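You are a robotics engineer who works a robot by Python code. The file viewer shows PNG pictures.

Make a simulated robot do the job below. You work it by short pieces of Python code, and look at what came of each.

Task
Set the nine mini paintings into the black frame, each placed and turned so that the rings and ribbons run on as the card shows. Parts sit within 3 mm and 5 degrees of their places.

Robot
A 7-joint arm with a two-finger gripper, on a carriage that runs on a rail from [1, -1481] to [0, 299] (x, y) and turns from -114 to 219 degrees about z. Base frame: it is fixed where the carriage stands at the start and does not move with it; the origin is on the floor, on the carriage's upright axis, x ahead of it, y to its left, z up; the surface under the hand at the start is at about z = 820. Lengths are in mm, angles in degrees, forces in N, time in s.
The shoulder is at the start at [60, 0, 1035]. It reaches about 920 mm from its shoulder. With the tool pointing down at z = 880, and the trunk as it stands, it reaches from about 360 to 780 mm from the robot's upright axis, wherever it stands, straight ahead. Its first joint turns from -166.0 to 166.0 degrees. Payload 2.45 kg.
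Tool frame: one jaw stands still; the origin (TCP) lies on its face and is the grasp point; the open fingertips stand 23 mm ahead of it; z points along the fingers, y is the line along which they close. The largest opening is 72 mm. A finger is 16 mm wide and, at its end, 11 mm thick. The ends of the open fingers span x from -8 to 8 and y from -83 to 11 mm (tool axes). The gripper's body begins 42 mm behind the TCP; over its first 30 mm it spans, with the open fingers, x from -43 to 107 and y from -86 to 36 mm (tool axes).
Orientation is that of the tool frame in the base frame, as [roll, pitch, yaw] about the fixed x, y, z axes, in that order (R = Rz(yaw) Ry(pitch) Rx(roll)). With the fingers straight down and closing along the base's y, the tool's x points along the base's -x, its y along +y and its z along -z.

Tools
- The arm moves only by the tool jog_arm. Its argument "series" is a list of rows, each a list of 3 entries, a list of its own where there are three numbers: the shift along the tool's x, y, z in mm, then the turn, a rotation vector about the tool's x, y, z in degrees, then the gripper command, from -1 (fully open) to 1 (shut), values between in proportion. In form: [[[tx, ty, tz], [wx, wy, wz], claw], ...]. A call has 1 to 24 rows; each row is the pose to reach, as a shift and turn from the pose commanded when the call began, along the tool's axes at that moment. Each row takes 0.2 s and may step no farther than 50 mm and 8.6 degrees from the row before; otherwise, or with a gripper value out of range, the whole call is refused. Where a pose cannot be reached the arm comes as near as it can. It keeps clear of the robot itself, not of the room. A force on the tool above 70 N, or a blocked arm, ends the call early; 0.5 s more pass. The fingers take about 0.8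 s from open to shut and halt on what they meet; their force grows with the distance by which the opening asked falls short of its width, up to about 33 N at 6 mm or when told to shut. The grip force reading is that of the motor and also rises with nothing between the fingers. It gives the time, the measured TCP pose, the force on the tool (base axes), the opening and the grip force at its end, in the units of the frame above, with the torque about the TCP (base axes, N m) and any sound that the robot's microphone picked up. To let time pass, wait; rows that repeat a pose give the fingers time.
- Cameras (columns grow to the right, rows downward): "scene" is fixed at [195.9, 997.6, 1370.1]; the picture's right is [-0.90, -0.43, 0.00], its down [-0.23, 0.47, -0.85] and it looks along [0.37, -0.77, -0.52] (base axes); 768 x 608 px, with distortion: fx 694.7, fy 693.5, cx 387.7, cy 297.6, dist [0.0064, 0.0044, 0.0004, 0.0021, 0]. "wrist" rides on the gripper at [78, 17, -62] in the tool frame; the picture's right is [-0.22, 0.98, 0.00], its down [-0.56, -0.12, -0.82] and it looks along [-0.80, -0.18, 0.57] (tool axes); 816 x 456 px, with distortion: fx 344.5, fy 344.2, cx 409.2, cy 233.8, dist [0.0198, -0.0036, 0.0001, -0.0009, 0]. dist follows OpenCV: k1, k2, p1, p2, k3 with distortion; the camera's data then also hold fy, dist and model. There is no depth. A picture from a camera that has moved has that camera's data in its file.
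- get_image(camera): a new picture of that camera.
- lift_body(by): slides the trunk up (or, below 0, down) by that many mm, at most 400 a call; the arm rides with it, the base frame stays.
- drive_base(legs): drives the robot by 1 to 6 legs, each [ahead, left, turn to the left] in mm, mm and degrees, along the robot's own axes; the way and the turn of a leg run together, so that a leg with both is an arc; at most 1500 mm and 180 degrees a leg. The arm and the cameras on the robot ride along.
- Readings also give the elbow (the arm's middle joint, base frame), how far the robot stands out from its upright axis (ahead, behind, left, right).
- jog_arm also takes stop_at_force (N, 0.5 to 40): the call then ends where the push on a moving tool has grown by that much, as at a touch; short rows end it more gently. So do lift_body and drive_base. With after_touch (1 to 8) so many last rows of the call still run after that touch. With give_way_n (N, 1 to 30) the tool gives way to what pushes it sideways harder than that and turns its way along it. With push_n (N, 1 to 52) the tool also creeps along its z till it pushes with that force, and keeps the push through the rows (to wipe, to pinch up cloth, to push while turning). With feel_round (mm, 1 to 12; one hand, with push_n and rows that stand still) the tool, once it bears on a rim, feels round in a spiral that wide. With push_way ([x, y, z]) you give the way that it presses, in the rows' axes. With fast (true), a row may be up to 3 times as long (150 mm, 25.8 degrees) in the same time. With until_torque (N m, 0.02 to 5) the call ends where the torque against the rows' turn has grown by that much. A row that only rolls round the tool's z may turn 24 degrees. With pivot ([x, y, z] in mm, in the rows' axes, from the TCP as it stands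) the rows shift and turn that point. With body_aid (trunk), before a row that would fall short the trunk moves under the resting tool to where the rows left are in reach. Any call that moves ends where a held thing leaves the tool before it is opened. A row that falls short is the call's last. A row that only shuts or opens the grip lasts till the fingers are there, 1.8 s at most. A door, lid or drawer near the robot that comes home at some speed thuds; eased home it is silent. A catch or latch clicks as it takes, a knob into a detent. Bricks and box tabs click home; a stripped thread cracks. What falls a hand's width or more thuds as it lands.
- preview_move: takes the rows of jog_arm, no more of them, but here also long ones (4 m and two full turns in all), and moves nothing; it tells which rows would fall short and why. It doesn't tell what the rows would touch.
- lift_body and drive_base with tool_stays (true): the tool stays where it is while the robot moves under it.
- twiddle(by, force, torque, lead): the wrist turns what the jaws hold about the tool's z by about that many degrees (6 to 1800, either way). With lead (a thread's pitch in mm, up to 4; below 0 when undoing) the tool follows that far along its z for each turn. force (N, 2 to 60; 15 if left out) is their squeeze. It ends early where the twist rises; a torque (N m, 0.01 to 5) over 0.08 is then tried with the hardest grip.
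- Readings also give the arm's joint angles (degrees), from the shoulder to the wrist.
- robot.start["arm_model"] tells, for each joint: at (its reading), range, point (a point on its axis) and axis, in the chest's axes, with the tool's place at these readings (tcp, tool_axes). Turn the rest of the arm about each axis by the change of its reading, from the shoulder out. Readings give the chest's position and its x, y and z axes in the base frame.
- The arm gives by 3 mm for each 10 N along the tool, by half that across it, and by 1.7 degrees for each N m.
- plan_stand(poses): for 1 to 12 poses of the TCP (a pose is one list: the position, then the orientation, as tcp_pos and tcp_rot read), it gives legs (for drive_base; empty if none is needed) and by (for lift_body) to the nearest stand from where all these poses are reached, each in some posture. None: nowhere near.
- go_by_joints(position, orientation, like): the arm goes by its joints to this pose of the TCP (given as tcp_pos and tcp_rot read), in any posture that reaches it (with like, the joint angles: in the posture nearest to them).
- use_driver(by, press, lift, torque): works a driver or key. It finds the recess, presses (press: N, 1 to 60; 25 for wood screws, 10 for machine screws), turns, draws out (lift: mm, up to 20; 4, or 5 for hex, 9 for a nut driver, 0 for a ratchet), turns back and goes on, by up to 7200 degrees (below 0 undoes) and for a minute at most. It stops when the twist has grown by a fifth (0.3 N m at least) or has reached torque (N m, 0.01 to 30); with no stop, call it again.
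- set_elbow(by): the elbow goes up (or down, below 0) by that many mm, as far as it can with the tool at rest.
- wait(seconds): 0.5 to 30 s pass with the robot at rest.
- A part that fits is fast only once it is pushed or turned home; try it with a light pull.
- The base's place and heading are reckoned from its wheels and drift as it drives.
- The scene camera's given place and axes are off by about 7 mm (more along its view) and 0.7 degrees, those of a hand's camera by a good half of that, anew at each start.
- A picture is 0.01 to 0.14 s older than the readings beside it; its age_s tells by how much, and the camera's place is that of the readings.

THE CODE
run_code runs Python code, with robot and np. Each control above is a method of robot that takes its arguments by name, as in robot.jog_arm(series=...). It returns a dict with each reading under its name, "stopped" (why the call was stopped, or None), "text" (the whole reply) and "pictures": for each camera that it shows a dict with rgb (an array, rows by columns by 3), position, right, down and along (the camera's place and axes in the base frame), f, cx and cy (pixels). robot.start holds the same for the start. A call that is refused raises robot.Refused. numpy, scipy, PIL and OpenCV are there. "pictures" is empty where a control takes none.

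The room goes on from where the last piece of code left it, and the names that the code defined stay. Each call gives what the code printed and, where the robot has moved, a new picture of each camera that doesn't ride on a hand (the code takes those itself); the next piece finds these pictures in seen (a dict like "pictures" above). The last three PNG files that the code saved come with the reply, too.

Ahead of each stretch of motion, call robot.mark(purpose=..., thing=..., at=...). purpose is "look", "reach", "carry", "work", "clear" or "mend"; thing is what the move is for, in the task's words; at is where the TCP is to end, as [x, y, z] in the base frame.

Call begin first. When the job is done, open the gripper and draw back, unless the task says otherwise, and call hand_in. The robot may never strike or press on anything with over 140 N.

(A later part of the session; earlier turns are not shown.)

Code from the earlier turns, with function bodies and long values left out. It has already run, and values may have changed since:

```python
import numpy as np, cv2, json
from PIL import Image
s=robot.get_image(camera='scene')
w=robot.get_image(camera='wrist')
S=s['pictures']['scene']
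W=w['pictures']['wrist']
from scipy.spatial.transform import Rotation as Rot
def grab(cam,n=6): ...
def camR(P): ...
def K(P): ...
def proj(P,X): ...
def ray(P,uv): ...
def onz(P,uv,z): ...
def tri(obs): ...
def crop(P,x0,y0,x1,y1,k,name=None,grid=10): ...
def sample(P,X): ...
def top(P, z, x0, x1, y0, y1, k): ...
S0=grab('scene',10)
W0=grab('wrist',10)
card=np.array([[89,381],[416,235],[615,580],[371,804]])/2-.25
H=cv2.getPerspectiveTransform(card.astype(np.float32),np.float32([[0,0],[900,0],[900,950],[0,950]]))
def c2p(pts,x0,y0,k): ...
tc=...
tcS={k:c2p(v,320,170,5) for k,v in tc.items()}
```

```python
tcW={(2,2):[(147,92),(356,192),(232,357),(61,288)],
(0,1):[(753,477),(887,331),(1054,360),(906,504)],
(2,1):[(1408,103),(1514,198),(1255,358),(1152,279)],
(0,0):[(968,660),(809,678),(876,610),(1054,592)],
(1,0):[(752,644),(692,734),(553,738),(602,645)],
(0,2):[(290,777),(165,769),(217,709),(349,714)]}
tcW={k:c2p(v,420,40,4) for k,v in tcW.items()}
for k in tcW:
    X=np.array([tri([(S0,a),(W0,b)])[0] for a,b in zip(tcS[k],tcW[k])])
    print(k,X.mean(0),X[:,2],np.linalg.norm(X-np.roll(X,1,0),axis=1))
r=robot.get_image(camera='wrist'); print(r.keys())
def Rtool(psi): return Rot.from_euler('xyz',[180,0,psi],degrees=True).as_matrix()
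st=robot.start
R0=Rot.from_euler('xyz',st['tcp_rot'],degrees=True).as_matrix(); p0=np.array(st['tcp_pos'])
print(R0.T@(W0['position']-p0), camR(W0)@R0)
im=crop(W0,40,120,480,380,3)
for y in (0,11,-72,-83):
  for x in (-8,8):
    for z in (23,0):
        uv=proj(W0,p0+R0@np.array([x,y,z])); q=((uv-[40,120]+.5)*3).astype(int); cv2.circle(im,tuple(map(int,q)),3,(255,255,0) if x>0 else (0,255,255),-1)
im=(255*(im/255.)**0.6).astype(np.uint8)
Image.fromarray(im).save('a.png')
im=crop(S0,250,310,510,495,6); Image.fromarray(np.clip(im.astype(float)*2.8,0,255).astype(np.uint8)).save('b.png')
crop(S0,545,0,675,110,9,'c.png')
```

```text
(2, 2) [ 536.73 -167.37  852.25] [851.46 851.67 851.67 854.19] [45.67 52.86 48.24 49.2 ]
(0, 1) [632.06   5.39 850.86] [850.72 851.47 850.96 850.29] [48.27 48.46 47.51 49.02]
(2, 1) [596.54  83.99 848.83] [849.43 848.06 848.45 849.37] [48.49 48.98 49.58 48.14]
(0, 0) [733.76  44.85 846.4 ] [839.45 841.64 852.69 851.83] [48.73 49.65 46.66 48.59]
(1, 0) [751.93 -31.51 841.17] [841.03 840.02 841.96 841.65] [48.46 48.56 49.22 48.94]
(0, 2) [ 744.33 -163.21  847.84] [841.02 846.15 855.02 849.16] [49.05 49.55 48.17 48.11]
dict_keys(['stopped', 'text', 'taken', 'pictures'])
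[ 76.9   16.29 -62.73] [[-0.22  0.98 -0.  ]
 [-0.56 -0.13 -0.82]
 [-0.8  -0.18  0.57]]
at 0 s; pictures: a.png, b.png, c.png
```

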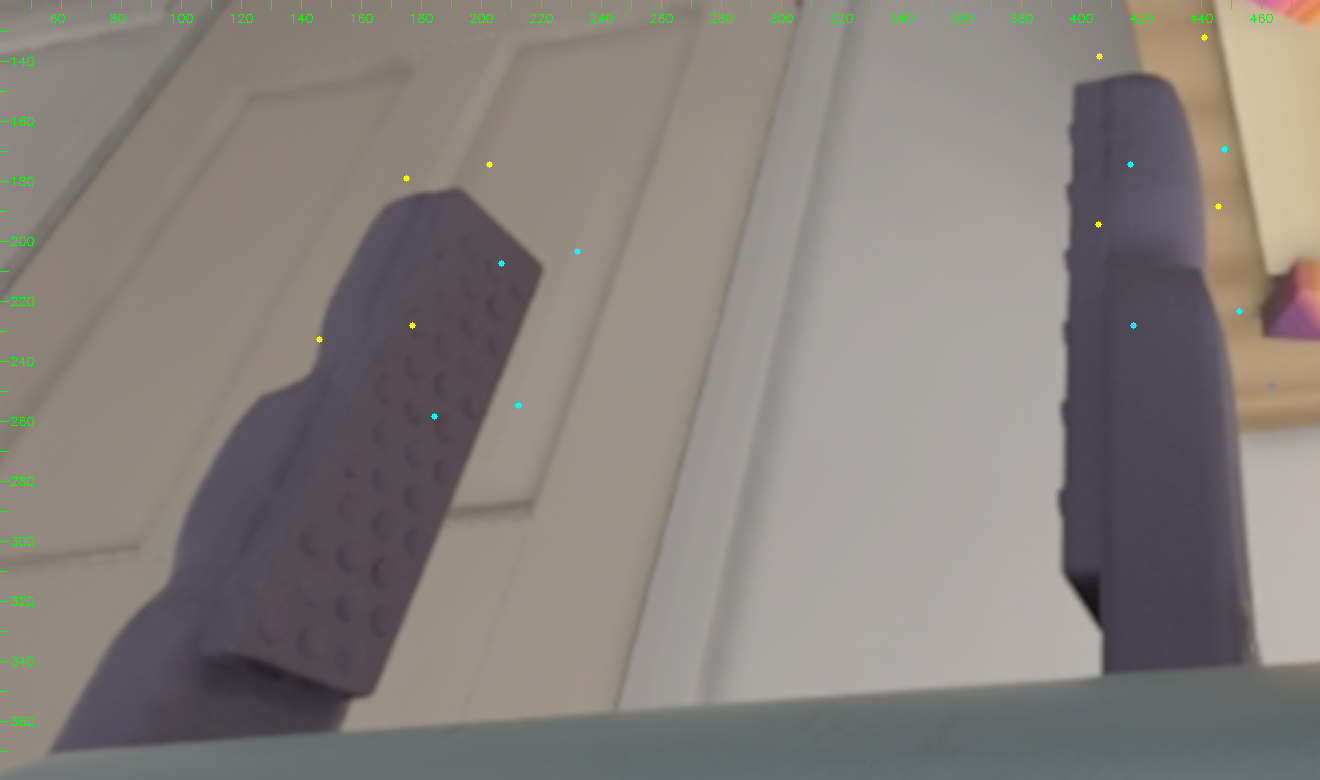

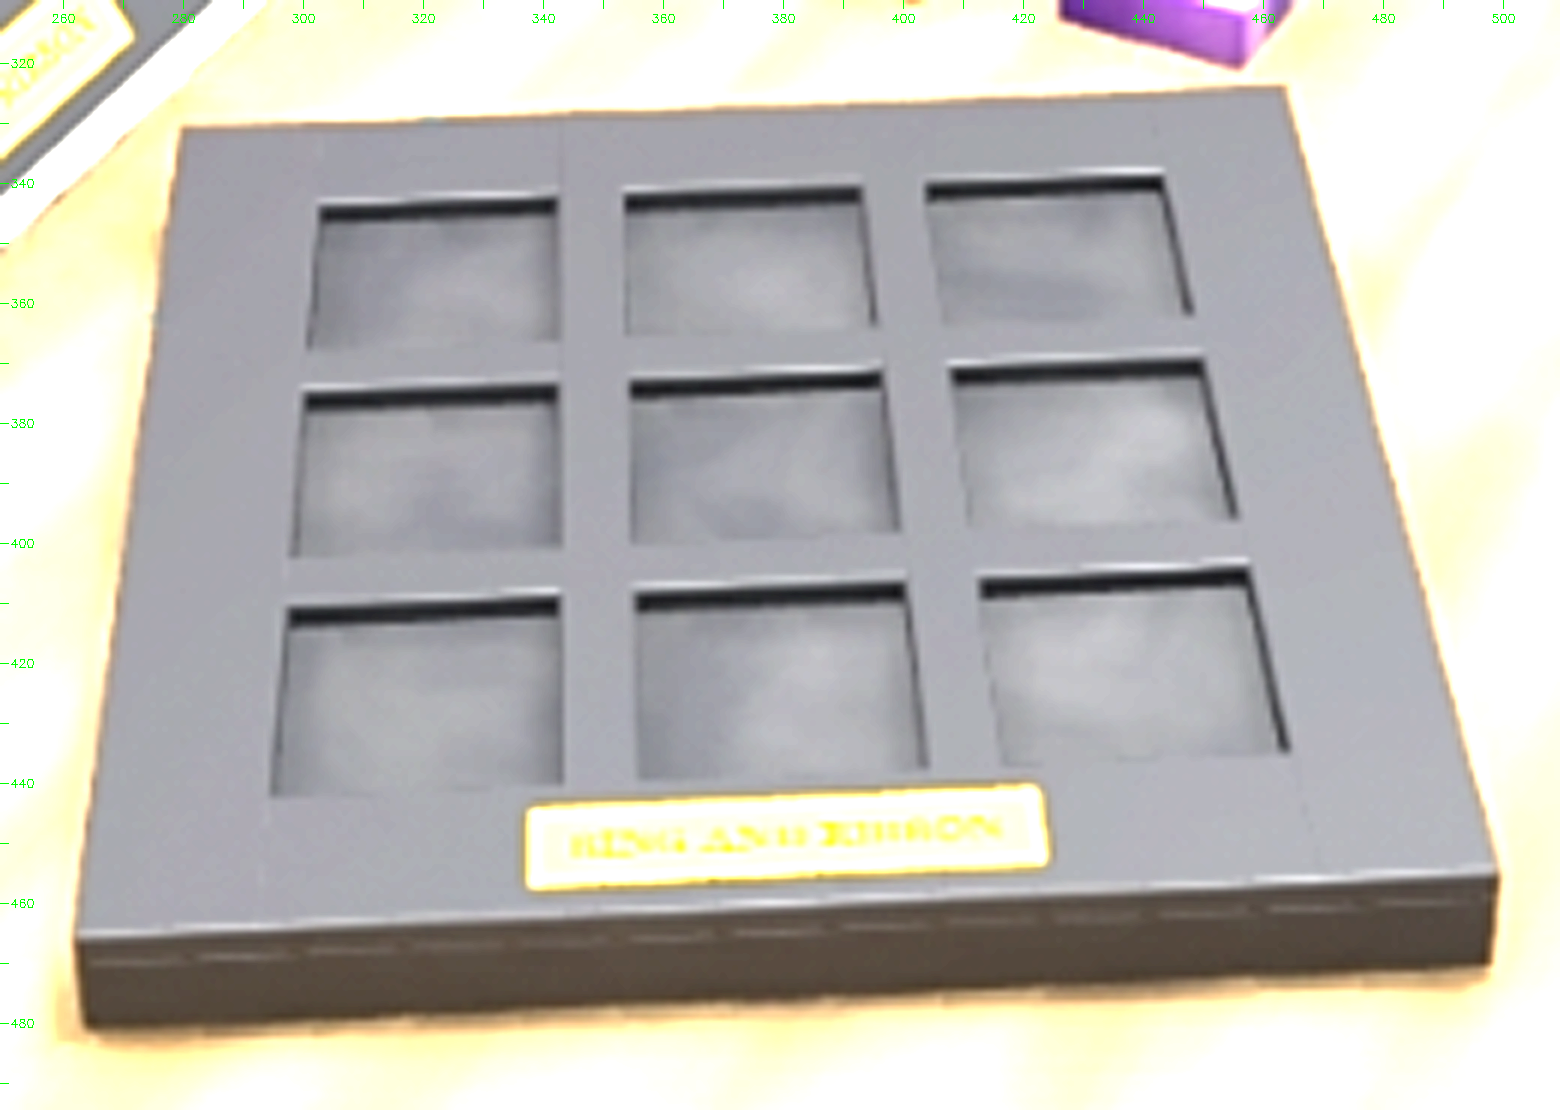

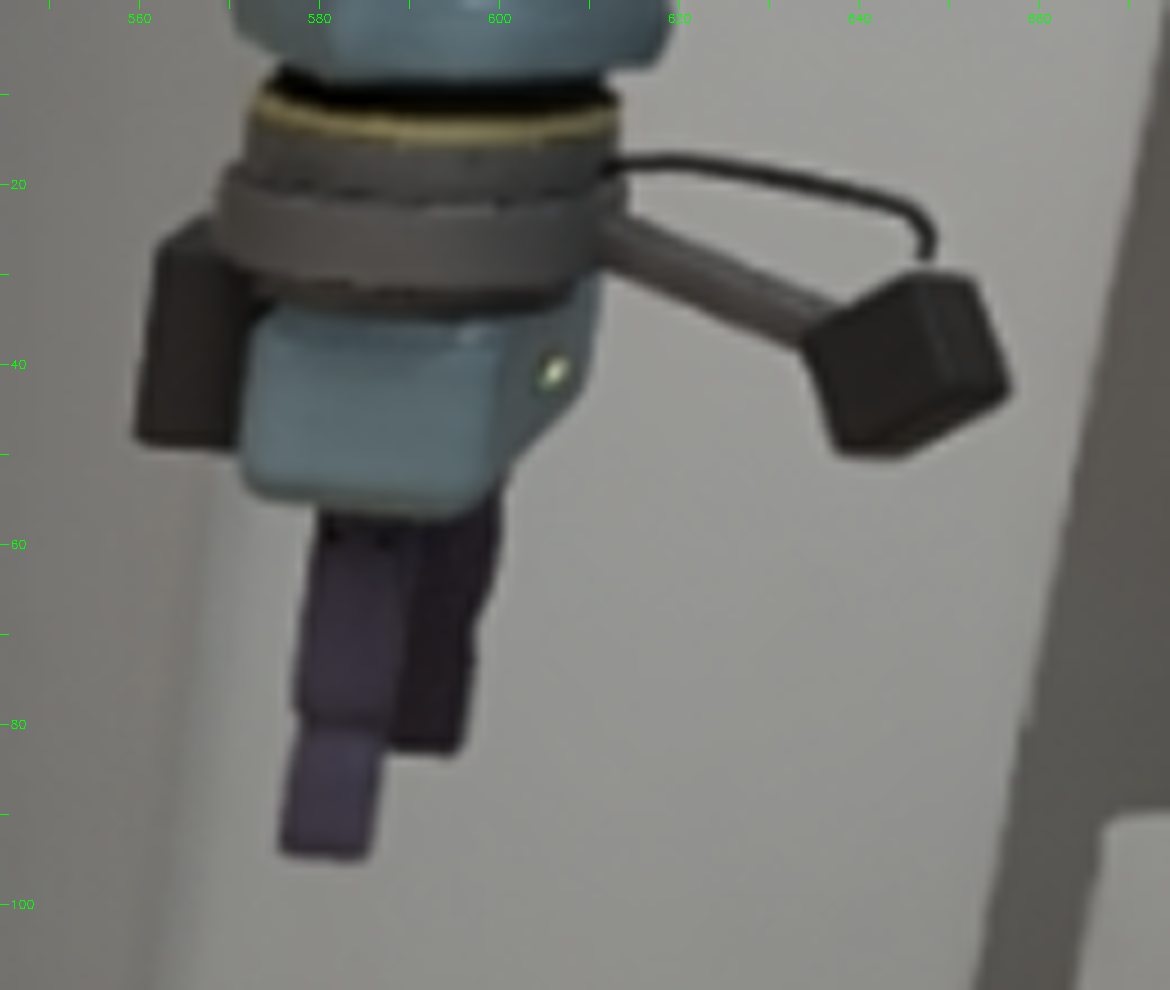

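```python
src=r'''
from scipy.ndimage import map_coordinates
par={}; pri={}
def addp(n,v,s):
    v=np.atleast_1d(np.array(v,float)); par[n]=v.copy(); pri[n]=(v.copy(),np.ones(len(v))*np.array(s,float))
def rv(v): return cv2.Rodrigues(np.radians(np.array(v,float)))[0]
def Rz(a):
    c,s=np.cos(np.radians(a)),np.sin(np.radians(a)); return np.array([[c,-s,0],[s,c,0],[0,0,1.]])
views={}; edges={}; points={}
def toolpose(p,vn):
    v=views[vn]; e=p['e_'+vn]
    return v['p']+e[:3], rv(e[3:])@v['R']
def campose(p,vn):
    v=views[vn]
    if v['cam']=='scene':
        d=p['sc']; return v['P']['position']+d[:3], v['Rc']@rv(d[3:]).T
    t,R=toolpose(p,vn); d=p['wc']
    return t+R@(WP+d[:3]), WR@rv(d[3:]).T@R.T
def cal(vn):
    c,R=campose(par,vn); P=dict(views[vn]['P']); P.update(position=c,right=R[0],down=R[1],along=R[2]); return P
def addview(vn,cam,P,objs,opening=72):
    v=dict(cam=cam,P=P,Rc=camR(P),objs=list(objs),opening=opening)
    if cam=='wrist':
        v['R']=v['Rc'].T@WR; v['p']=P['position']-v['R']@WP
        addp('e_'+vn,np.zeros(6),[.25]*3+[.06]*3)
    views[vn]=v
SQ=np.array([[-1,1],[1,1],[1,-1],[-1,-1.]])  # TL TR BR BL
def box(p,o,vn=None):
    # top centre, R, half sizes, height
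    if o=='board':
        b=p['board']; return np.array([b[0],b[1],p['zt'][0]+b[5]]),Rz(b[2]),b[3:5]/2,b[5]
    if o.startswith('frame'):
        b=p[o]; d=p['fdim']; return np.array([b[0],b[1],p['zt'][0]+d[2]]),Rz(b[2]),d[:2]/2,d[2]
    s,h=p['ts']; b=p[o]; hs=np.array([s/2,s/2])
    if o[0]=='T': return np.array([b[0],b[1],p['zt'][0]+h]),Rz(b[2]),hs,h
    if o[0]=='B': return np.array([b[0],b[1],p['zt'][0]+h+p['board'][5]]),Rz(b[2]),hs,h
    if o[0]=='F': return np.array([b[0],b[1],b[3]]),rv([b[4],b[5],0])@Rz(b[2]),hs,h
    if o[0]=='H':
        t,R=toolpose(p,vn); return t+R@np.array([b[0],b[1],b[3]]),R@rv([b[4],b[5],0])@np.diag([1,-1,-1.])@Rz(b[2]),hs,h
def geo(p,g,vn=None):
    if g[0]=='c':   # box corner
        c,R,hs,h=box(p,g[1],vn); return c+R@np.array([*(SQ[g[2]%4]*hs),-h*(g[2]//4)])
    if g[0]=='p':   # pocket corner
        c,R,hs,h=box(p,g[1]); pit,sz,dep,ox,oy=p['pock']
        return c+R@np.array([*(SQ[g[4]%4]*sz/2+[(g[3]-1)*pit+ox,(1-g[2])*pit+oy]),-dep*(g[4]//4)])
    if g[0]=='l':
        c,R,hs,h=box(p,g[1]); l=p['label']; return c+R@np.array([*(SQ[g[2]]*l[2:4]/2+l[:2]),l[4]])
    if g[0]=='dT': return np.array([*p[g[1]],p['zt'][0]])
    if g[0]=='dB': return np.array([*p[g[1]],p['zt'][0]+p['board'][5]])
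    if g[0]=='d3': return p[g[1]]
    if g[0]=='tool':
        t,R=toolpose(p,g[1]); return t+R@np.array(g[2],float)
def resid(p,detail=False):
    cams={vn:campose(p,vn) for vn in views if vn in active}; cache={}; out=[]; keys=[]
    def G(g,vn):
        k=(g,vn) if g[0]=='c' and g[1][0]=='H' else g
        if k not in cache: cache[k]=geo(p,g,vn)
        return cache[k]
    ek=[k for k in edges if k[0] in active]
    if ek:
        A=np.array([G(k[1],k[0]) for k in ek]); B=np.array([G(k[2],k[0]) for k in ek])
        C=np.array([cams[k[0]][0] for k in ek]); R=np.array([cams[k[0]][1] for k in ek])
        n=np.einsum('nij,nj->ni',R,np.cross(A-C,B-C)); n/=np.linalg.norm(n[:,:2],axis=1,keepdims=True)
        M=np.array([edges[k][0] for k in ek]); w=np.array([views[k[0]]['P']['f']/edges[k][1] for k in ek])
        out.append(np.einsum('nkj,nj->nk',M,n)*w[:,None]); keys+=ek
    for (vn,g),(m,s) in points.items():
        if vn not in active: continue
        c,R=cams[vn]; q=R@(G(g,vn)-c); out.append(((q[:2]/q[2]-m)*views[vn]['P']['f']/s)[None]); keys.append((vn,g))
    out=np.concatenate(out)
    return (keys,out) if detail else out.ravel()
def norm(vn,uv):
    P=views[vn]['P']; return cv2.undistortPoints(np.array(uv,float).reshape(-1,1,2),K(P),np.array(P['dist'])).reshape(-1,2)
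def addpt(vn,g,uv,s=1.): points[(vn,g)]=(norm(vn,uv)[0],s)
sd={}; extra=[]
def solve(names=None,vs=None,show=True):
    global active
    active=set(vs or views)
    names=names or list(par); idx=np.cumsum([0]+[len(par[n]) for n in names])
    m0=np.concatenate([pri[n][0] for n in names]); s0=np.concatenate([pri[n][1] for n in names])
    def un(x):
        p=dict(par); p.update({n:x[idx[i]:idx[i+1]] for i,n in enumerate(names)}); return p
    def f(x):
        p=un(x); return np.r_[resid(p),[e(p) for e in extra],(x-m0)/s0]
    x=np.concatenate([par[n] for n in names]); nr=len(resid(par))
    for it in range(3):
        r=f(x); J=np.array([(f(x+1e-3*np.eye(len(x))[i])-r)/1e-3 for i in range(len(x))]).T
        for j in range(5):
            r=f(x); w=np.ones(len(r)); w[:nr]=(1/(1+(r[:nr]/2.)**2)) if it else 1/np.maximum(1,abs(r[:nr])/2)
            Hh=J.T@(J*w[:,None]); x=x-np.linalg.solve(Hh,J.T@(w*r))
    par.update({k:v.copy() for k,v in un(x).items()}); s=np.sqrt(np.diag(np.linalg.inv(Hh)))
    for i,n in enumerate(names): sd[n]=s[idx[i]:idx[i+1]]
    r=resid(par)
    if show: print('n',len(r),'med',np.median(abs(r)).round(2),'out',(abs(r)>3).sum())
def showp(*ns):
    for n in ns or par: print(n,par[n],'+-',sd.get(n))
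def hit(C,X,c,R,lo,hi):
    o=R.T@(C-c); d=(X-C)@R
    with np.errstate(all='ignore'):
        t1=(lo-o)/d; t2=(hi-o)/d
    tn=np.minimum(t1,t2).max(1); tf=np.maximum(t1,t2).min(1)
    return (tn<tf)&(tn<1)&(tf>0)
def visible(vn,X,own):
    v=views[vn]; P=cal(vn); C=P['position']; uv=proj(P,X); h,w=P['rgb'].shape[:2]
    ok=(uv[:,0]>4)&(uv[:,0]<w-5)&(uv[:,1]>4)&(uv[:,1]<h-5)
    for o in v['objs']:
        if o==own: continue
        c,R,hs,hh=box(par,o,vn); m=1.5 if o[0] in 'TBFH' else -0.7
        ok&=~hit(C,X,c,R,np.r_[-hs-m,-hh-m],np.r_[hs+m,m])
    if v['cam']=='wrist':
        t,R=toolpose(par,vn); op=v['opening']
        ok&=uv[:,1]<335
        for y0,y1,z1 in ((-1.5,12,24.5),(-op-12,-op+1.5,24.5),(-1.5,17,1),(-op-17,-op+1.5,1)):
            ok&=~hit(C,X,t,R,np.array([-10,y0,-45]),np.array([10,y1,z1]))
    return ok,uv
def objedges(vn,o):
    c,R,hs,h=box(par,o,vn); q=R.T@(campose(par,vn)[0]-c)
    vis=[q[1]>hs[1],q[0]>hs[0],q[1]<-hs[1],q[0]<-hs[0]]; E=[]
    for i in range(4):
        j=(i+1)%4
        E.append((('c',o,i),('c',o,j),'in' if vis[i] else 'sil'))
        if vis[i]: E.append((('c',o,i+4),('c',o,j+4),'bot'))
        if vis[i]!=vis[j] and o!='board': E.append((('c',o,j),('c',o,j+4),'sil'))
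    if o.startswith('frame'):
        pit,sz=par['pock'][:2]
        for i in range(4): E.append((('l',o,i),('l',o,(i+1)%4),'sil'))
        for r in range(3):
            for cc in range(3):
                d=q[:2]-[(cc-1)*pit,(1-r)*pit]; vw=[d[1]<sz/2,d[0]<sz/2,d[1]>-sz/2,d[0]>-sz/2]
                for i in range(4):
                    j=(i+1)%4; P=cal(vn)
                    a,b,a2=[proj(P,geo(par,('p',o,r,cc,k))) for k in (i,j,i+4)]
                    if min(a.min(),b.min())<-5000: continue
                    t=(b-a)/np.linalg.norm(b-a); wd=abs(t[0]*(a2-a)[1]-t[1]*(a2-a)[0])
                    if vw[i] and wd>2.3:
                        E.append((('p',o,r,cc,i),('p',o,r,cc,j),'ptop')); E.append((('p',o,r,cc,i+4),('p',o,r,cc,j+4),'pbot'))
    return E
def measure(vn,objs=None,rng=2.5):
    v=views[vn]; im=v['P']['rgb'].astype(float); cnt=0
    for o in objs or v['objs']:
        for k in [k for k in edges if k[0]==vn and k[1][1]==o]: del edges[k]
        for ga,gb,kind in objedges(vn,o):
            if kind=='in' and (o[0] in 'TBFH' or o.startswith('frame')): continue
            A,B=geo(par,ga,vn),geo(par,gb,vn); L=np.linalg.norm(B-A)
            t=np.linspace(3/L,1-3/L,int(np.clip(L/1.2,12,120))); X=A+t[:,None]*(B-A)
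            ok,uv=visible(vn,X,o); uv=uv[ok]
            if len(uv)<7 or np.linalg.norm(uv[-1]-uv[0])<4: continue
            d=uv[-1]-uv[0]; Lp=np.linalg.norm(d); d/=Lp; n=np.array([-d[1],d[0]])
            s=np.arange(-rng-1,rng+1.01,.25); Q=uv[:,None]+s[None,:,None]*n
            I=np.stack([map_coordinates(im[...,c],[Q[...,1],Q[...,0]],order=1,mode='nearest') for c in range(3)],-1)
            D=I[:,6:]-I[:,:-6]; ss=s[3:-3]
            if kind=='ptop': g=np.maximum(-D.sum(-1),0)
            elif kind=='pbot': g=np.maximum(D.sum(-1),0)
            else: g=np.linalg.norm(D,axis=-1)
            k=g.argmax(1); gm=g.max(1); good=(k>0)&(k<len(ss)-1)&(gm>12)
            if good.sum()<max(5,.4*len(k)): continue
            w=np.maximum(g-.65*gm[:,None],0)*(abs(ss[None]-ss[k][:,None])<2)+1e-12; off=(w*ss).sum(1)/w.sum(1)
            m=norm(vn,(uv+off[:,None]*n)[good]); f=v['P']['f']
            vx,vy,x0,y0=cv2.fitLine((m*f).astype(np.float32),cv2.DIST_HUBER,0.3,1e-3,1e-4).ravel()
            dd=np.array([vx,vy]); c0=np.array([x0,y0]); tt=(m*f-c0)@dd; e=(m*f-c0)@[-vy,vx]
            ends=(c0+np.percentile(tt,[12,88])[:,None]*dd)/f
            sig=np.sqrt(.25**2+(1.5*np.median(abs(e)))**2+(2.5/Lp)**2)*(1.6 if kind=='bot' and o[0]!='H' else 1)
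            if kind[0]=='p' and v['cam']=='scene': sig*=2
            edges[(vn,ga,gb)]=(np.c_[ends,np.ones(2)],sig); cnt+=1
    return cnt
def overlay(vn,name,reg=None,k=2,gam=1.):
    P=cal(vn); h,w=P['rgb'].shape[:2]; x0,y0,x1,y1=reg or (0,0,w,h)
    im=crop(P,x0,y0,x1,y1,k,grid=20); im=(255*(im/255.)**gam).astype(np.uint8)
    for o in views[vn]['objs']:
        for ga,gb,kind in objedges(vn,o):
            A,B=geo(par,ga,vn),geo(par,gb,vn); X=A+np.linspace(0,1,int(np.linalg.norm(B-A)/2)+2)[:,None]*(B-A)
            ok,uv=visible(vn,X,o); col=(0,255,0) if (vn,ga,gb) in edges else (0,255,255)
            for q in uv[ok]: cv2.circle(im,tuple(int(z) for z in ((q-[x0,y0]+.5)*k-.5)*16),14,col,-1,cv2.LINE_AA,4)
    for (v,g) in points:
        if v==vn:
            q=proj(P,geo(par,g,vn)); cv2.circle(im,tuple(int(z) for z in ((q-[x0,y0]+.5)*k-.5)*16),40,(255,0,0),1,cv2.LINE_AA,4)
    Image.fromarray(im).save(name)
'''
exec(src)
WR=camR(W0)@R0; WP=R0.T@(W0['position']-p0)
addp('sc',np.zeros(6),[6,6,6,.5,.5,.5]); addp('wc',np.zeros(6),[3,3,3,.3,.3,.3])
addp('zt',820,6); addp('ts',[49,18],3); addp('board',[545,-22,1,330,300,7],[30,30,5,30,30,3])
addp('frame',[495,405,209.3],[30,30,5]); addp('fdim',[250,253,22],[20,20,6]); addp('pock',[64,51,5,0,0],[5,5,2,1,3]); addp('label',[0,-112,92,20,.3],[5,8,10,6,.5])
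name={}
for k in tcS:
    n=('B' if k in [(0,1),(2,1),(2,2)] else 'F' if k in [(0,0),(0,2)] else 'T')+'%d%d'%k; name[k]=n
    X=onz(S0,tcS[k],846); r=X[1]-X[0]+X[2]-X[3]; a=np.degrees(np.arctan2(r[1],r[0]))
    if n[0]=='F': addp(n,[*X.mean(0)[:2],a,846,0,10],[30,30,20,15,15,15])
    else: addp(n,[*X.mean(0)[:2],a],[30,30,20])
objs=['board','frame']+list(name.values())
addview('s0','scene',S0,objs); addview('w0','wrist',W0,objs)
for k in tcS:
    for i in range(4):
        addpt('s0',('c',name[k],i),tcS[k][i],1.)
        if k in tcW: addpt('w0',('c',name[k],i),tcW[k][i],1.2)
for i,q in zip([0,1,2,3,6,7],c2p([(180,127),(1286,84),(1501,872),(75,938),(1491,966),(86,1030)],250,310,6)): addpt('s0',('c','frame',i),q)
for i,q in enumerate(c2p([(530,808),(1039,787),(1047,861),(529,887)],250,310,6)): addpt('s0',('l','frame',i),q)
pk={(0,0):[(319,205),(559,197),(560,341),(306,350)],(0,1):[(623,194),(863,186),(879,327),(624,338)],(0,2):[(924,183),(1164,174),(1195,317),None],
(1,0):[(303,393),(560,383),(561,548),(289,558)],(1,1):[(628,380),(883,371),(901,532),(630,544)],(1,2):[(949,368),(1205,358),(1241,520),None],
(2,0):[(286,607),(562,596),(563,784),(271,797)],(2,1):[(634,593),(907,582),(929,769),(637,780)],(2,2):[(978,578),(1251,567),(1292,752),None]}
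for k,v in pk.items():
    for i,q in enumerate(v):
        if q: addpt('s0',('p','frame',*k,i),c2p([q],250,310,6)[0],.7)
for i,q in zip([1,0,3],c2p([(64,446),(1083,668),(1299,239)],320,170,5)): addpt('s0',('c','board',i),q)
for i,q in zip([1,2],c2p([(1224,522),(170,688)],420,40,4)): addpt('w0',('c','board',i),q)
def blob(P,uv,r=5):
    x,y=int(round(uv[0])),int(round(uv[1])); I=P['rgb'][y-r:y+r+1,x-r:x+r+1].astype(float)
    bg=np.median(np.r_[I[0],I[-1],I[:,0],I[:,-1]],0); d=np.linalg.norm(I-bg,axis=-1); w=np.maximum(d-.35*d.max(),0)
    Y,X=np.mgrid[y-r:y+r+1,x-r:x+r+1]; return np.array([(w*X).sum(),(w*Y).sum()])/w.sum()
dots={}
for n,t,a,b in [('d0','dB',(1019,460),(1107,30)),('d1','dB',(887,478),(1262,190)),('d2','dT',(720,365),(928,497)),('d3','dB',(768,475),(1411,235))]:
    a=blob(S0,np.array(a)/2-.25,4); b=blob(W0,np.array(b)/2-.25,6 if n!='d3' else 4)
    addp(n,onz(S0,a,825)[0,:2],50); addpt('s0',(t,n),a,.3); addpt('w0',(t,n),b,.3); dots[n]=t
for q,X in zip(c2p([(1075,85),(460,186),(544,267)],40,120,3),[(8,0,23),(8,-72,23),(-8,-72,23)]): addpt('w0',('tool','w0',X),q,1.5)
for q,X in zip(c2p([(322,857),(420,752)],545,0,9),[(0,7,23),(0,-72,23)]): addpt('s0',('tool','w0',X),q,.8)
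import time; t0=time.time()
solve()
for it in range(2):
    print(measure('s0',rng=2),measure('w0',rng=2.5)); solve()
print(time.time()-t0); showp()
overlay('s0','a.png',(250,170,620,490),4,.7); overlay('w0','b.png',(160,0,816,270),2.5)
```

```text
n 242 med 0.2 out 3
86 38
n 490 med 0.27 out 10
87 38
n 492 med 0.27 out 12
1.9128806591033936
sc [ 2.94 -2.61  0.33  0.38 -0.22  0.26] +- [4.07 5.24 2.26 0.07 0.07 0.18]
wc [ 0.85  2.04  2.26 -0.33 -0.11 -0.32] +- [0.62 0.64 0.71 0.11 0.11 0.19]
zt [820.09] +- [1.48]
ts [49.05 17.6 ] +- [0.23 0.18]
board [556.63 -29.31   1.71 338.39 319.11   8.85] +- [1.28 1.17 0.19 1.6  1.43 0.33]
frame [500.13 414.01 209.2 ] +- [2.22 2.93 0.19]
fdim [250.1  249.21  23.64] +- [1.28 1.62 0.92]
pock [66.13 52.27  4.89  0.31 -0.85] +- [0.35 0.35 0.25 0.19 0.46]
label [   0.02 -108.47   91.01   18.67    0.31] +- [0.24 0.8  0.62 0.41 0.5 ]
F02 [ 754.22 -158.   -113.79  841.52   -0.43    9.94] +- [1.95 1.39 0.99 1.43 0.86 0.76]
T10 [758.49 -23.46 -10.47] +- [2.02 1.55 0.69]
F00 [739.33  53.74 -92.82 843.5   -0.21  13.06] +- [2.01 1.71 0.76 1.41 0.59 0.57]
B01 [637.7   13.58 156.58] +- [1.58 1.39 0.51]
B21 [600.88  92.96  49.41] +- [1.6  1.62 0.32]
T12 [572.03 186.15 159.97] +- [1.73 2.03 0.91]
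T20 [498.01 184.81 177.67] +- [1.57 2.02 0.85]
B22 [ 543.24 -161.19   52.59] +- [1.06 0.83 0.46]
T11 [358.12 -12.32  84.03] +- [1.01 1.59 0.92]
e_w0 [-0.01 -0.    0.    0.01 -0.    0.  ] +- [0.25 0.25 0.25 0.06 0.06 0.06]
d0 [492.54 -90.32] +- [1.01 0.89]
d1 [584.12  -7.84] +- [1.4  1.26]
d2 [ 843.18 -191.24] +- [2.4 1.7]
d3 [648.61  84.17] +- [1.78 1.67]
at 0 s; pictures: a.png, b.png
```

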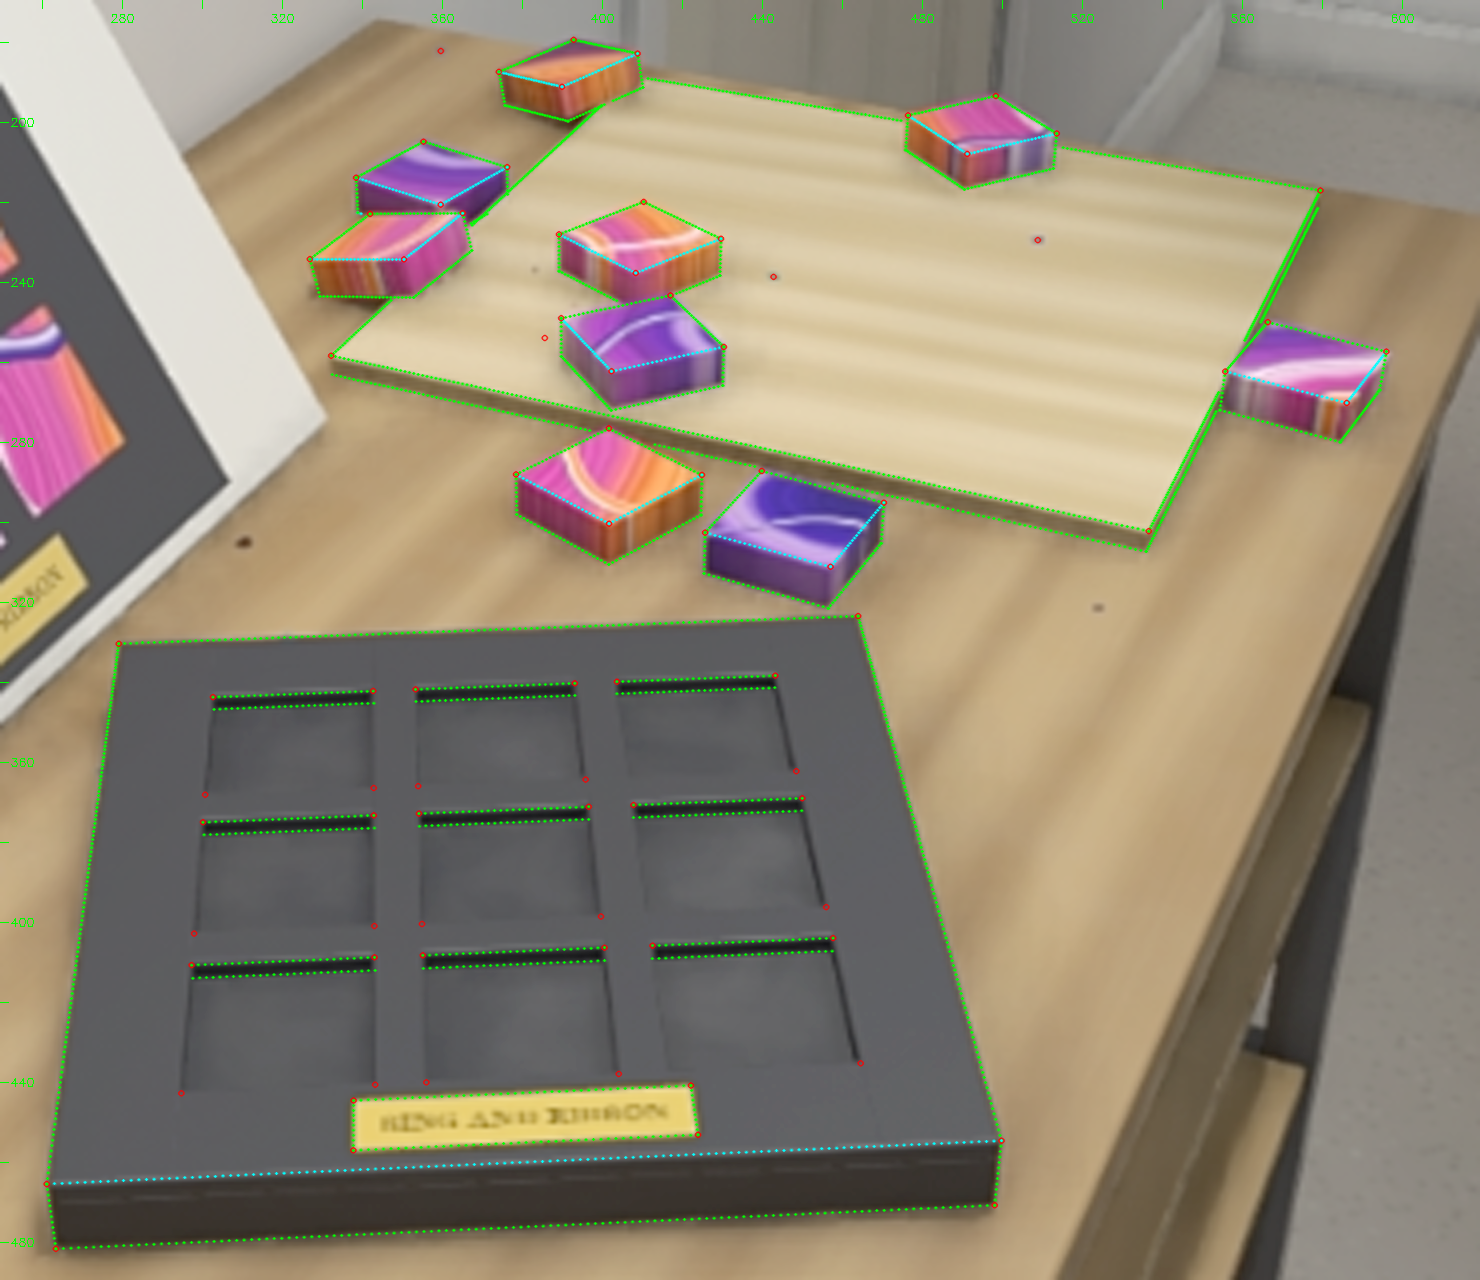

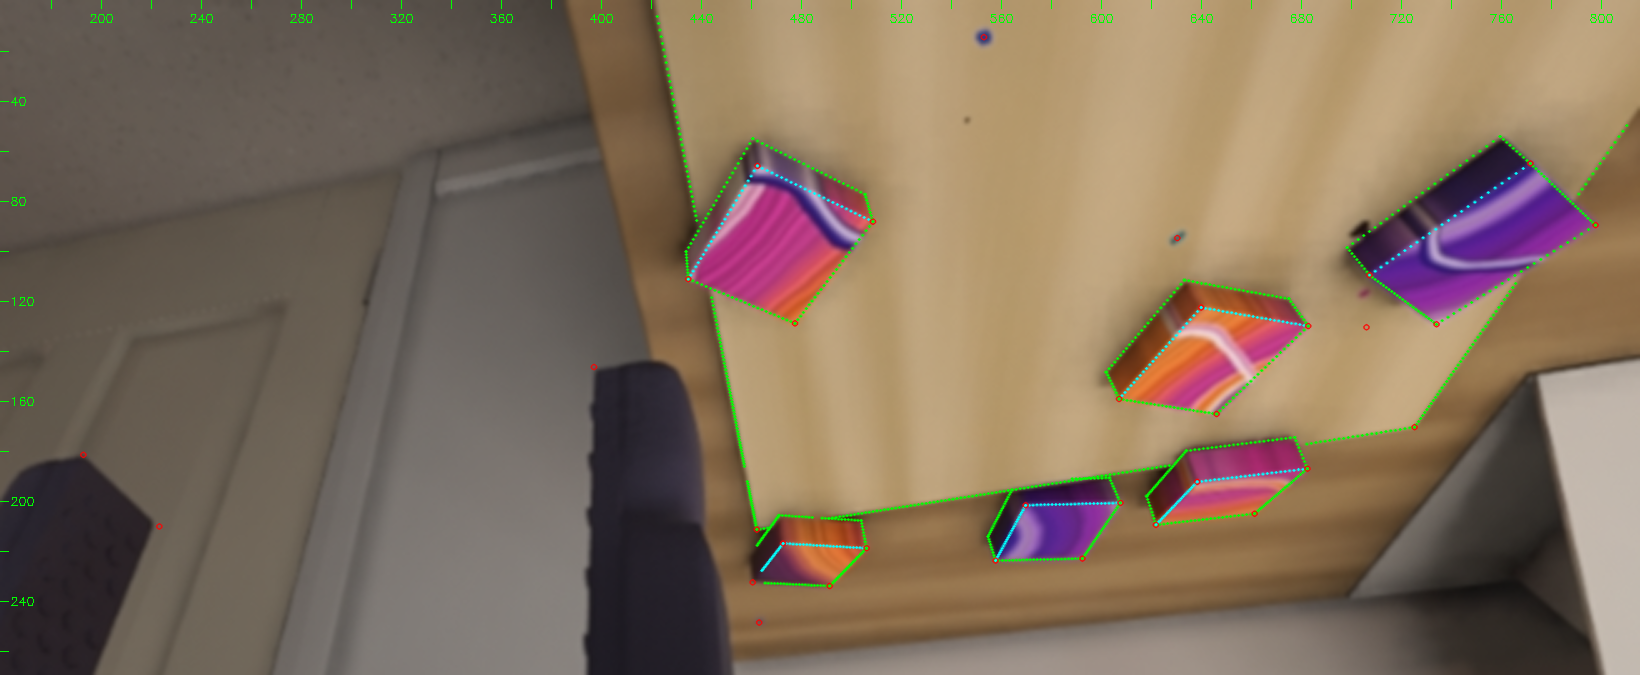

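```python
for k in [k for k in points if k[1]==('dB','d3')]: del points[k]
del par['d3'],dots['d3']
solve()
src2=r'''
def Rt(psi): return Rz(psi)@np.diag([1,-1,-1.])
def claw(op): return float(np.clip(1-2*op/72,-1,1))
cmd=dict(p=p0.copy(),R=Rt(180),op=72)
def rows_of(poses):
    return [[(cmd['R'].T@(p-cmd['p'])).round(3).tolist(),Rot.from_matrix(cmd['R'].T@R).as_rotvec(degrees=True).round(3).tolist(),claw(op)] for p,R,op in poses]
def psi_of(R): return np.degrees(np.arctan2(R[1,0]-R[0,1]*-1,R[0,0]-R[1,1]))%360
def pocket(k,fr='frame'):
    return np.mean([geo(par,('p',fr,*k,i+4)) for i in range(4)],0)
def grasp_pose(o,rel,gap=2.5,depth=10):
    c,R,hs,h=box(par,o); Rg=R@Rt(rel)
    return c+Rg@np.array([0,hs[0]+gap,depth-23]),Rg
'''
exec(src2)
plan={(2,2):90,(2,1):90,(1,1):90,(1,2):0,(1,0):180,(2,0):90,(0,0):270,(0,2):270,(0,1):0}
def chain(ks,plan=plan):
    poses=[]; 
    for k in ks:
        g,Rg=grasp_pose(name[k],plan[k]); Rp=Rt(par['frame'][2]+plan[k]); q=pocket(k)+Rp@np.array([0,25,-31])
        poses+=[(g+[0,0,50],Rg,60),(g,Rg,60),(g+[0,0,70],Rg,60),(q+[0,0,50],Rp,60),(q,Rp,60),(q+[0,0,50],Rp,60)]
    return poses
for k in plan:
    ps=chain([k]); print(k,ps[1][0],psi_of(ps[1][1]).round(1),ps[4][0],psi_of(ps[4][1]).round(1))
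    r=robot.preview_move(series=rows_of(ps)); print(r['text'])
```

```text
n 488 med 0.27 out 10
(2, 2) [ 559.65 -139.69  859.53] 142.6 [387.57 427.93 869.83] 299.2
every row is in reach
(2, 1) [618.44 113.56 859.53] 139.4 [445.3  460.2  869.83] 299.2
every row is in reach
(1, 1) [360.9   14.6  850.68] 174.0 [477.57 402.47 869.83] 299.2
every row is in reach
(1, 2) [581.26 211.62 850.68] 160.0 [429.47 404.23 869.83] 209.2
every row is in reach
(1, 0) [763.39   3.2  850.68] 169.5 [569.31 425.12 869.83] 29.2
every row is in reach
(2, 0) [470.96 185.96 850.68] 267.7 [503.02 492.47 869.83] 299.2
every row is in reach
(0, 0) [743.54  80.87 855.74] 177.2 [611.21 401.42 869.83] 119.2
every row is in reach
(0, 2) [ 767.19 -133.11  852.25] 156.2 [495.76 336.88 869.83] 119.2
would fall short: row 1, 2, 3 (row 1: the arm is stretched; short by 19.0 mm and 1.0 degrees; another posture of the arm reaches the last pose; with body_aid the robot looks for a place from which the rows are in reach)
(0, 1) [648.42  38.45 859.53] 156.6 [519.46 378.77 869.83] 209.2
every row is in reach
at 0 s; pictures: scene
```

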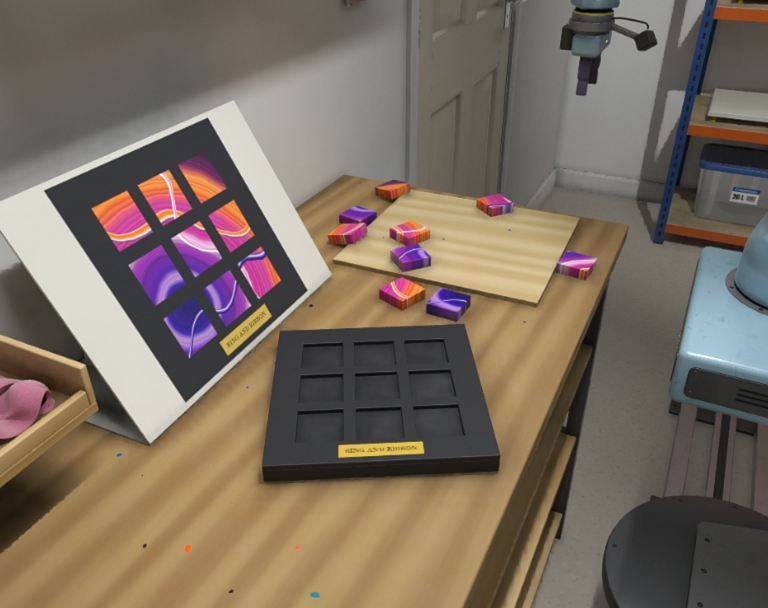

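```python
src3=r'''
log=[]
def prof(n,ramp=3):
    v=np.minimum(np.minimum(np.arange(1,n+1),np.arange(n,0,-1))/(ramp+.5),1); return np.cumsum(v)/v.sum()
def path(p1,R1,op1,up=0,via=None,start=None,vmax=46,n0=2):
    pa,Ra,opa=start or (cmd['p'],cmd['R'],cmd['op']); p1=np.array(p1,float)
    w=Rot.from_matrix(R1@Ra.T).as_rotvec(degrees=True)
    for n in range(3,60):
        s=np.r_[np.zeros(n0 if up else 0),prof(n,2)]; N=len(s)
        pb=pa+[0,0,up]; m=(pb+p1)/2 if via is None else np.array(via,float)
        Pp=(1-s[:,None])**2*pb+2*(s*(1-s))[:,None]*m+s[:,None]**2*p1
        if up: Pp[:,2]-=up*(1-np.r_[[.14,.42,.74,.93],np.ones(N)][:N])
        if np.linalg.norm(np.diff(np.r_[[pa],Pp],axis=0),axis=1).max()<=vmax and np.diff(np.r_[0,s]).max()*np.linalg.norm(w)<=8.45: break
    return [(Pp[i],rv(w*s[i])@Ra,op1 if s[i]>.15 else opa) for i in range(N)]
def run(poses,**kw):
    r=robot.jog_arm(series=rows_of(poses),**kw); log.append(r)
    p,R,op=poses[-1]; Rm=Rot.from_euler('xyz',r['tcp_rot'],degrees=True).as_matrix()
    print('t',r['time_s'],'stopped',r['stopped'],'pos',r['tcp_pos'],'err',np.array(r['tcp_pos'])-p,'roterr',Rot.from_matrix(Rm@R.T).as_rotvec(degrees=True),'F',r['force'],'op',r['opening'],r['grasp_force'],'q',r['joint angles'],r['trunk travel left (down, up)'],{k:v for k,v in r.items() if k not in robot.start})
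    cmd.update(p=np.array(p),R=R,op=op)
    if r['stopped']: cmd.update(p=np.array(r['tcp_pos']),R=Rm); print(r['text'])
    return r
world=list(objs)
def look(vn,objs=None):
    r=log[-1]; P=grab('wrist',5); addview(vn,'wrist',P,objs or world,r['opening'])
    Rm=Rot.from_euler('xyz',r['tcp_rot'],degrees=True).as_matrix(); v=views[vn]; v['r']=r; v['cmd']=dict(cmd)
    print('pic-tcp',v['p']-r['tcp_pos'],Rot.from_matrix(v['R']@Rm.T).as_rotvec(degrees=True),'cam in tool',Rm.T@(P['position']-r['tcp_pos']))
'''
exec(src3)
g,Rg=grasp_pose('B22',90)
ps=path(g+[0,0,42],Rg,62,vmax=35); print(len(ps))
robot.mark(purpose='reach',thing='mini painting for the bottom right place',at=g.round(1).tolist())
r=run(ps); print(r['text'])
look('w1'); overlay('w1','a.png')
```

```text
9
t 2.2 stopped None pos [559.7, -139.9, 901.5] err [ 0.05 -0.21 -0.03] roterr [0.16 0.38 0.5 ] F [1.3, 0.3, 0.6] op 62.2 0.0 q [-4.3, 44.2, -29.2, 102.2, 17.8, 48.9, -17.1] [-518.0, 72.0] {"joints allow a turn about the tool's z of": [280.0, -220.0]}
time_s: 2.2
tcp_pos: [559.7, -139.9, 901.5]
tcp_rot: [-179.9, -0.4, 143.1]
force: [1.3, 0.3, 0.6]
torque: [0.0, 0.02, 0.02]
opening: 62.2
grasp_force: 0.0
joint angles: [-4.3, 44.2, -29.2, 102.2, 17.8, 48.9, -17.1]
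elbow: [369.1, 4.5, 1300.1]
joints allow a turn about the tool's z of: [280.0, -220.0]
trunk travel left (down, up): [-518.0, 72.0]
robot x, y, heading: [1.5, -1.5, -0.3]
stands out: [625.0, 228.0, 509.0, 1691.0]
chest position: [1.2, -1.1, 1035.1]
chest axes: [[1.0, 0.0, -0.0001], [0.0, 1.0, 0.0], [0.0001, 0.0, 1.0]]
pic-tcp [ 0.79  1.56 -0.51] [-0.2  -0.01 -0.21] cam in tool [ 77.28  18.47 -61.99]
at 2 s; pictures: scene, a.png
```

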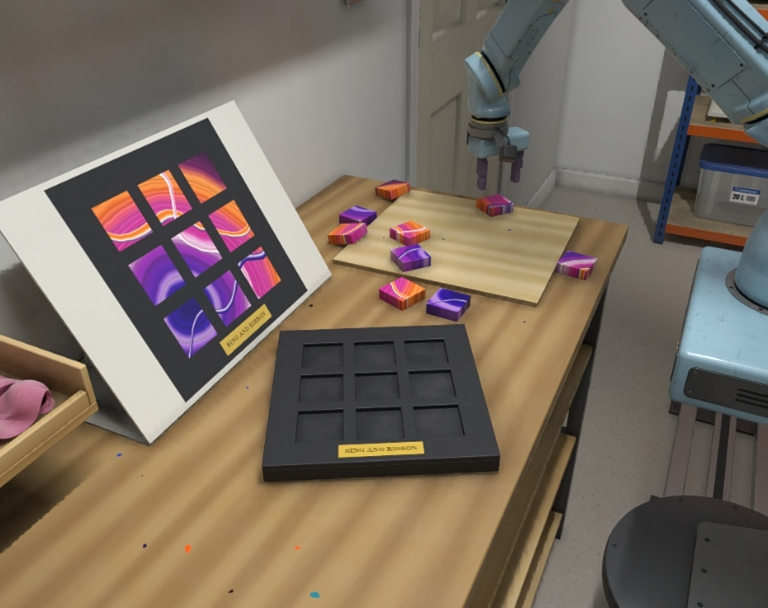

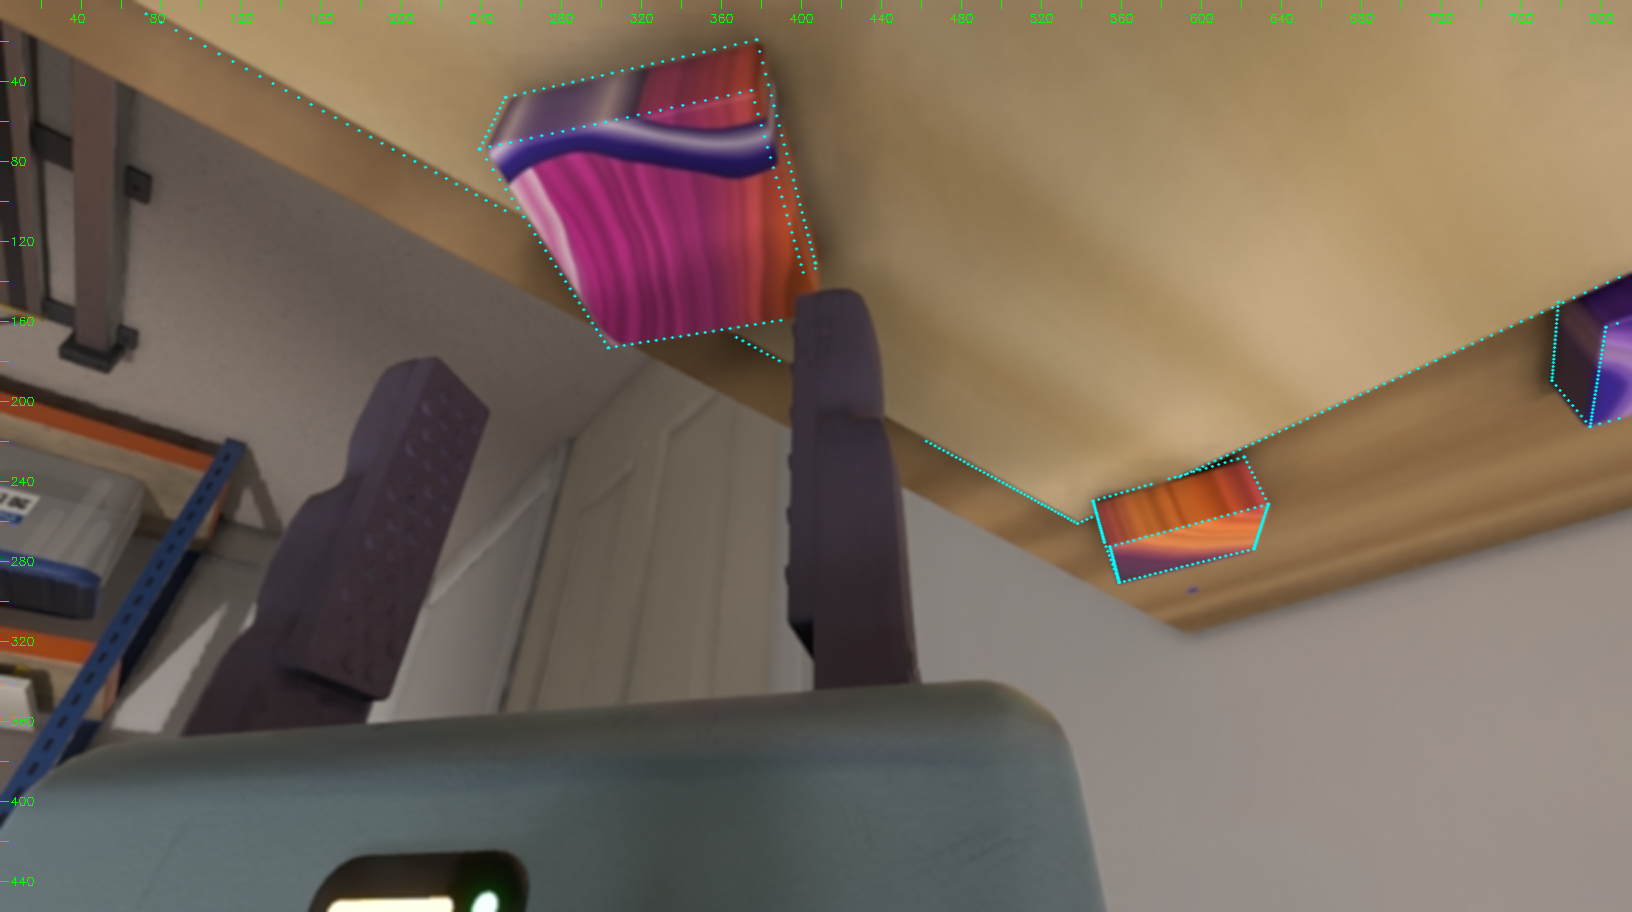

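```python
for i in range(3):
    P=robot.get_image(camera='wrist')['pictures']['wrist']; print(P['position'],P['right'].tolist(),P['down'].tolist(),P['along'].tolist())
print(views['w1']['P']['position'])
am=robot.start['arm_model']
def fk(q):
    R=np.eye(3); t=np.zeros(3)
    for a,b,pt,ax in zip(q,am['at'],am['point'],am['axis']):
        ax=np.array(ax)/np.linalg.norm(ax); Ri=rv(ax*(a-b)); t=t+R@(np.array(pt)-Ri@pt); R=R@Ri
    return t+R@am['tcp']+[0,0,1035],R@np.array(am['tool_axes']).T
t,R=fk(r['joint angles']); print(t,Rot.from_matrix(R).as_euler('xyz',degrees=True))
for vn in ('w0','w1'): pri['e_'+vn]=(np.zeros(6),np.array([.5]*3+[.1]*3))
addpt('w1',('dT','d2'),blob(views['w1']['P'],(596,295),6),.3)
for rg in (5,2.5):
    print(measure('w1',rng=rg)); solve()
showp()
overlay('w1','a.png',(200,0,660,310),3.5)
```

```text
[509.4 -78.9 964. ] [0.7623, 0.6473, -0.0041] [0.3756, -0.4371, 0.8172] [0.5271, -0.6245, -0.5763]
[509.4 -78.9 964. ] [0.7623, 0.6473, -0.0041] [0.3756, -0.4371, 0.8172] [0.5271, -0.6245, -0.5763]
[509.4 -78.9 964. ] [0.7623, 0.6473, -0.0041] [0.3756, -0.4371, 0.8172] [0.5271, -0.6245, -0.5763]
[509.4 -78.9 964. ]
[ 559.64 -139.63  901.13] [-179.94   -0.28  142.93]
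15
n 520 med 0.28 out 9
15
n 520 med 0.29 out 10
sc [ 2.79  0.51  0.58  0.37 -0.26  0.24] +- [3.72 3.59 2.09 0.06 0.06 0.17]
wc [ 0.94  2.11  2.45 -0.23 -0.17 -0.34] +- [0.59 0.57 0.63 0.1  0.1  0.17]
zt [819.17] +- [0.87]
ts [49.21 17.77] +- [0.16 0.15]
board [557.42 -29.1    1.68 339.33 319.65   8.74] +- [0.8  0.89 0.17 1.09 0.94 0.3 ]
frame [500.87 415.45 209.17] +- [1.92 2.11 0.18]
fdim [250.72 249.96  23.71] +- [0.95 1.39 0.91]
pock [66.31 52.41  4.9   0.32 -0.86] +- [0.27 0.3  0.25 0.19 0.46]
label [   0.04 -108.81   91.24   18.72    0.31] +- [0.24 0.72 0.54 0.4  0.5 ]
F02 [ 755.39 -158.26 -114.01  841.47   -0.37    9.67] +- [1.1  1.05 0.41 0.85 0.41 0.46]
T10 [759.98 -23.57 -11.31] +- [1.19 1.15 0.42]
F00 [740.64  53.98 -92.79 842.7   -0.25  13.  ] +- [1.26 1.24 0.76 0.85 0.59 0.57]
B01 [638.77  13.74 156.58] +- [0.98 1.02 0.51]
B21 [601.81  93.28  49.44] +- [1.1  1.14 0.31]
T12 [572.86 187.02 159.93] +- [1.32 1.49 0.91]
T20 [498.64 185.73 177.66] +- [1.27 1.54 0.84]
B22 [ 544.02 -161.56   52.49] +- [0.57 0.7  0.27]
T11 [358.29 -11.63  84.05] +- [0.89 1.48 0.92]
e_w0 [ 0.01 -0.   -0.12  0.05 -0.02 -0.03] +- [0.44 0.44 0.44 0.08 0.08 0.07]
d0 [493.24 -90.39] +- [0.67 0.76]
d1 [585.07  -7.72] +- [0.9  0.95]
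d2 [ 844.27 -191.12] +- [1.41 1.3 ]
e_w1 [-0.07 -0.02  0.13 -0.02  0.01  0.04] +- [0.44 0.43 0.44 0.08 0.08 0.08]
at 2 s; pictures: a.png
```

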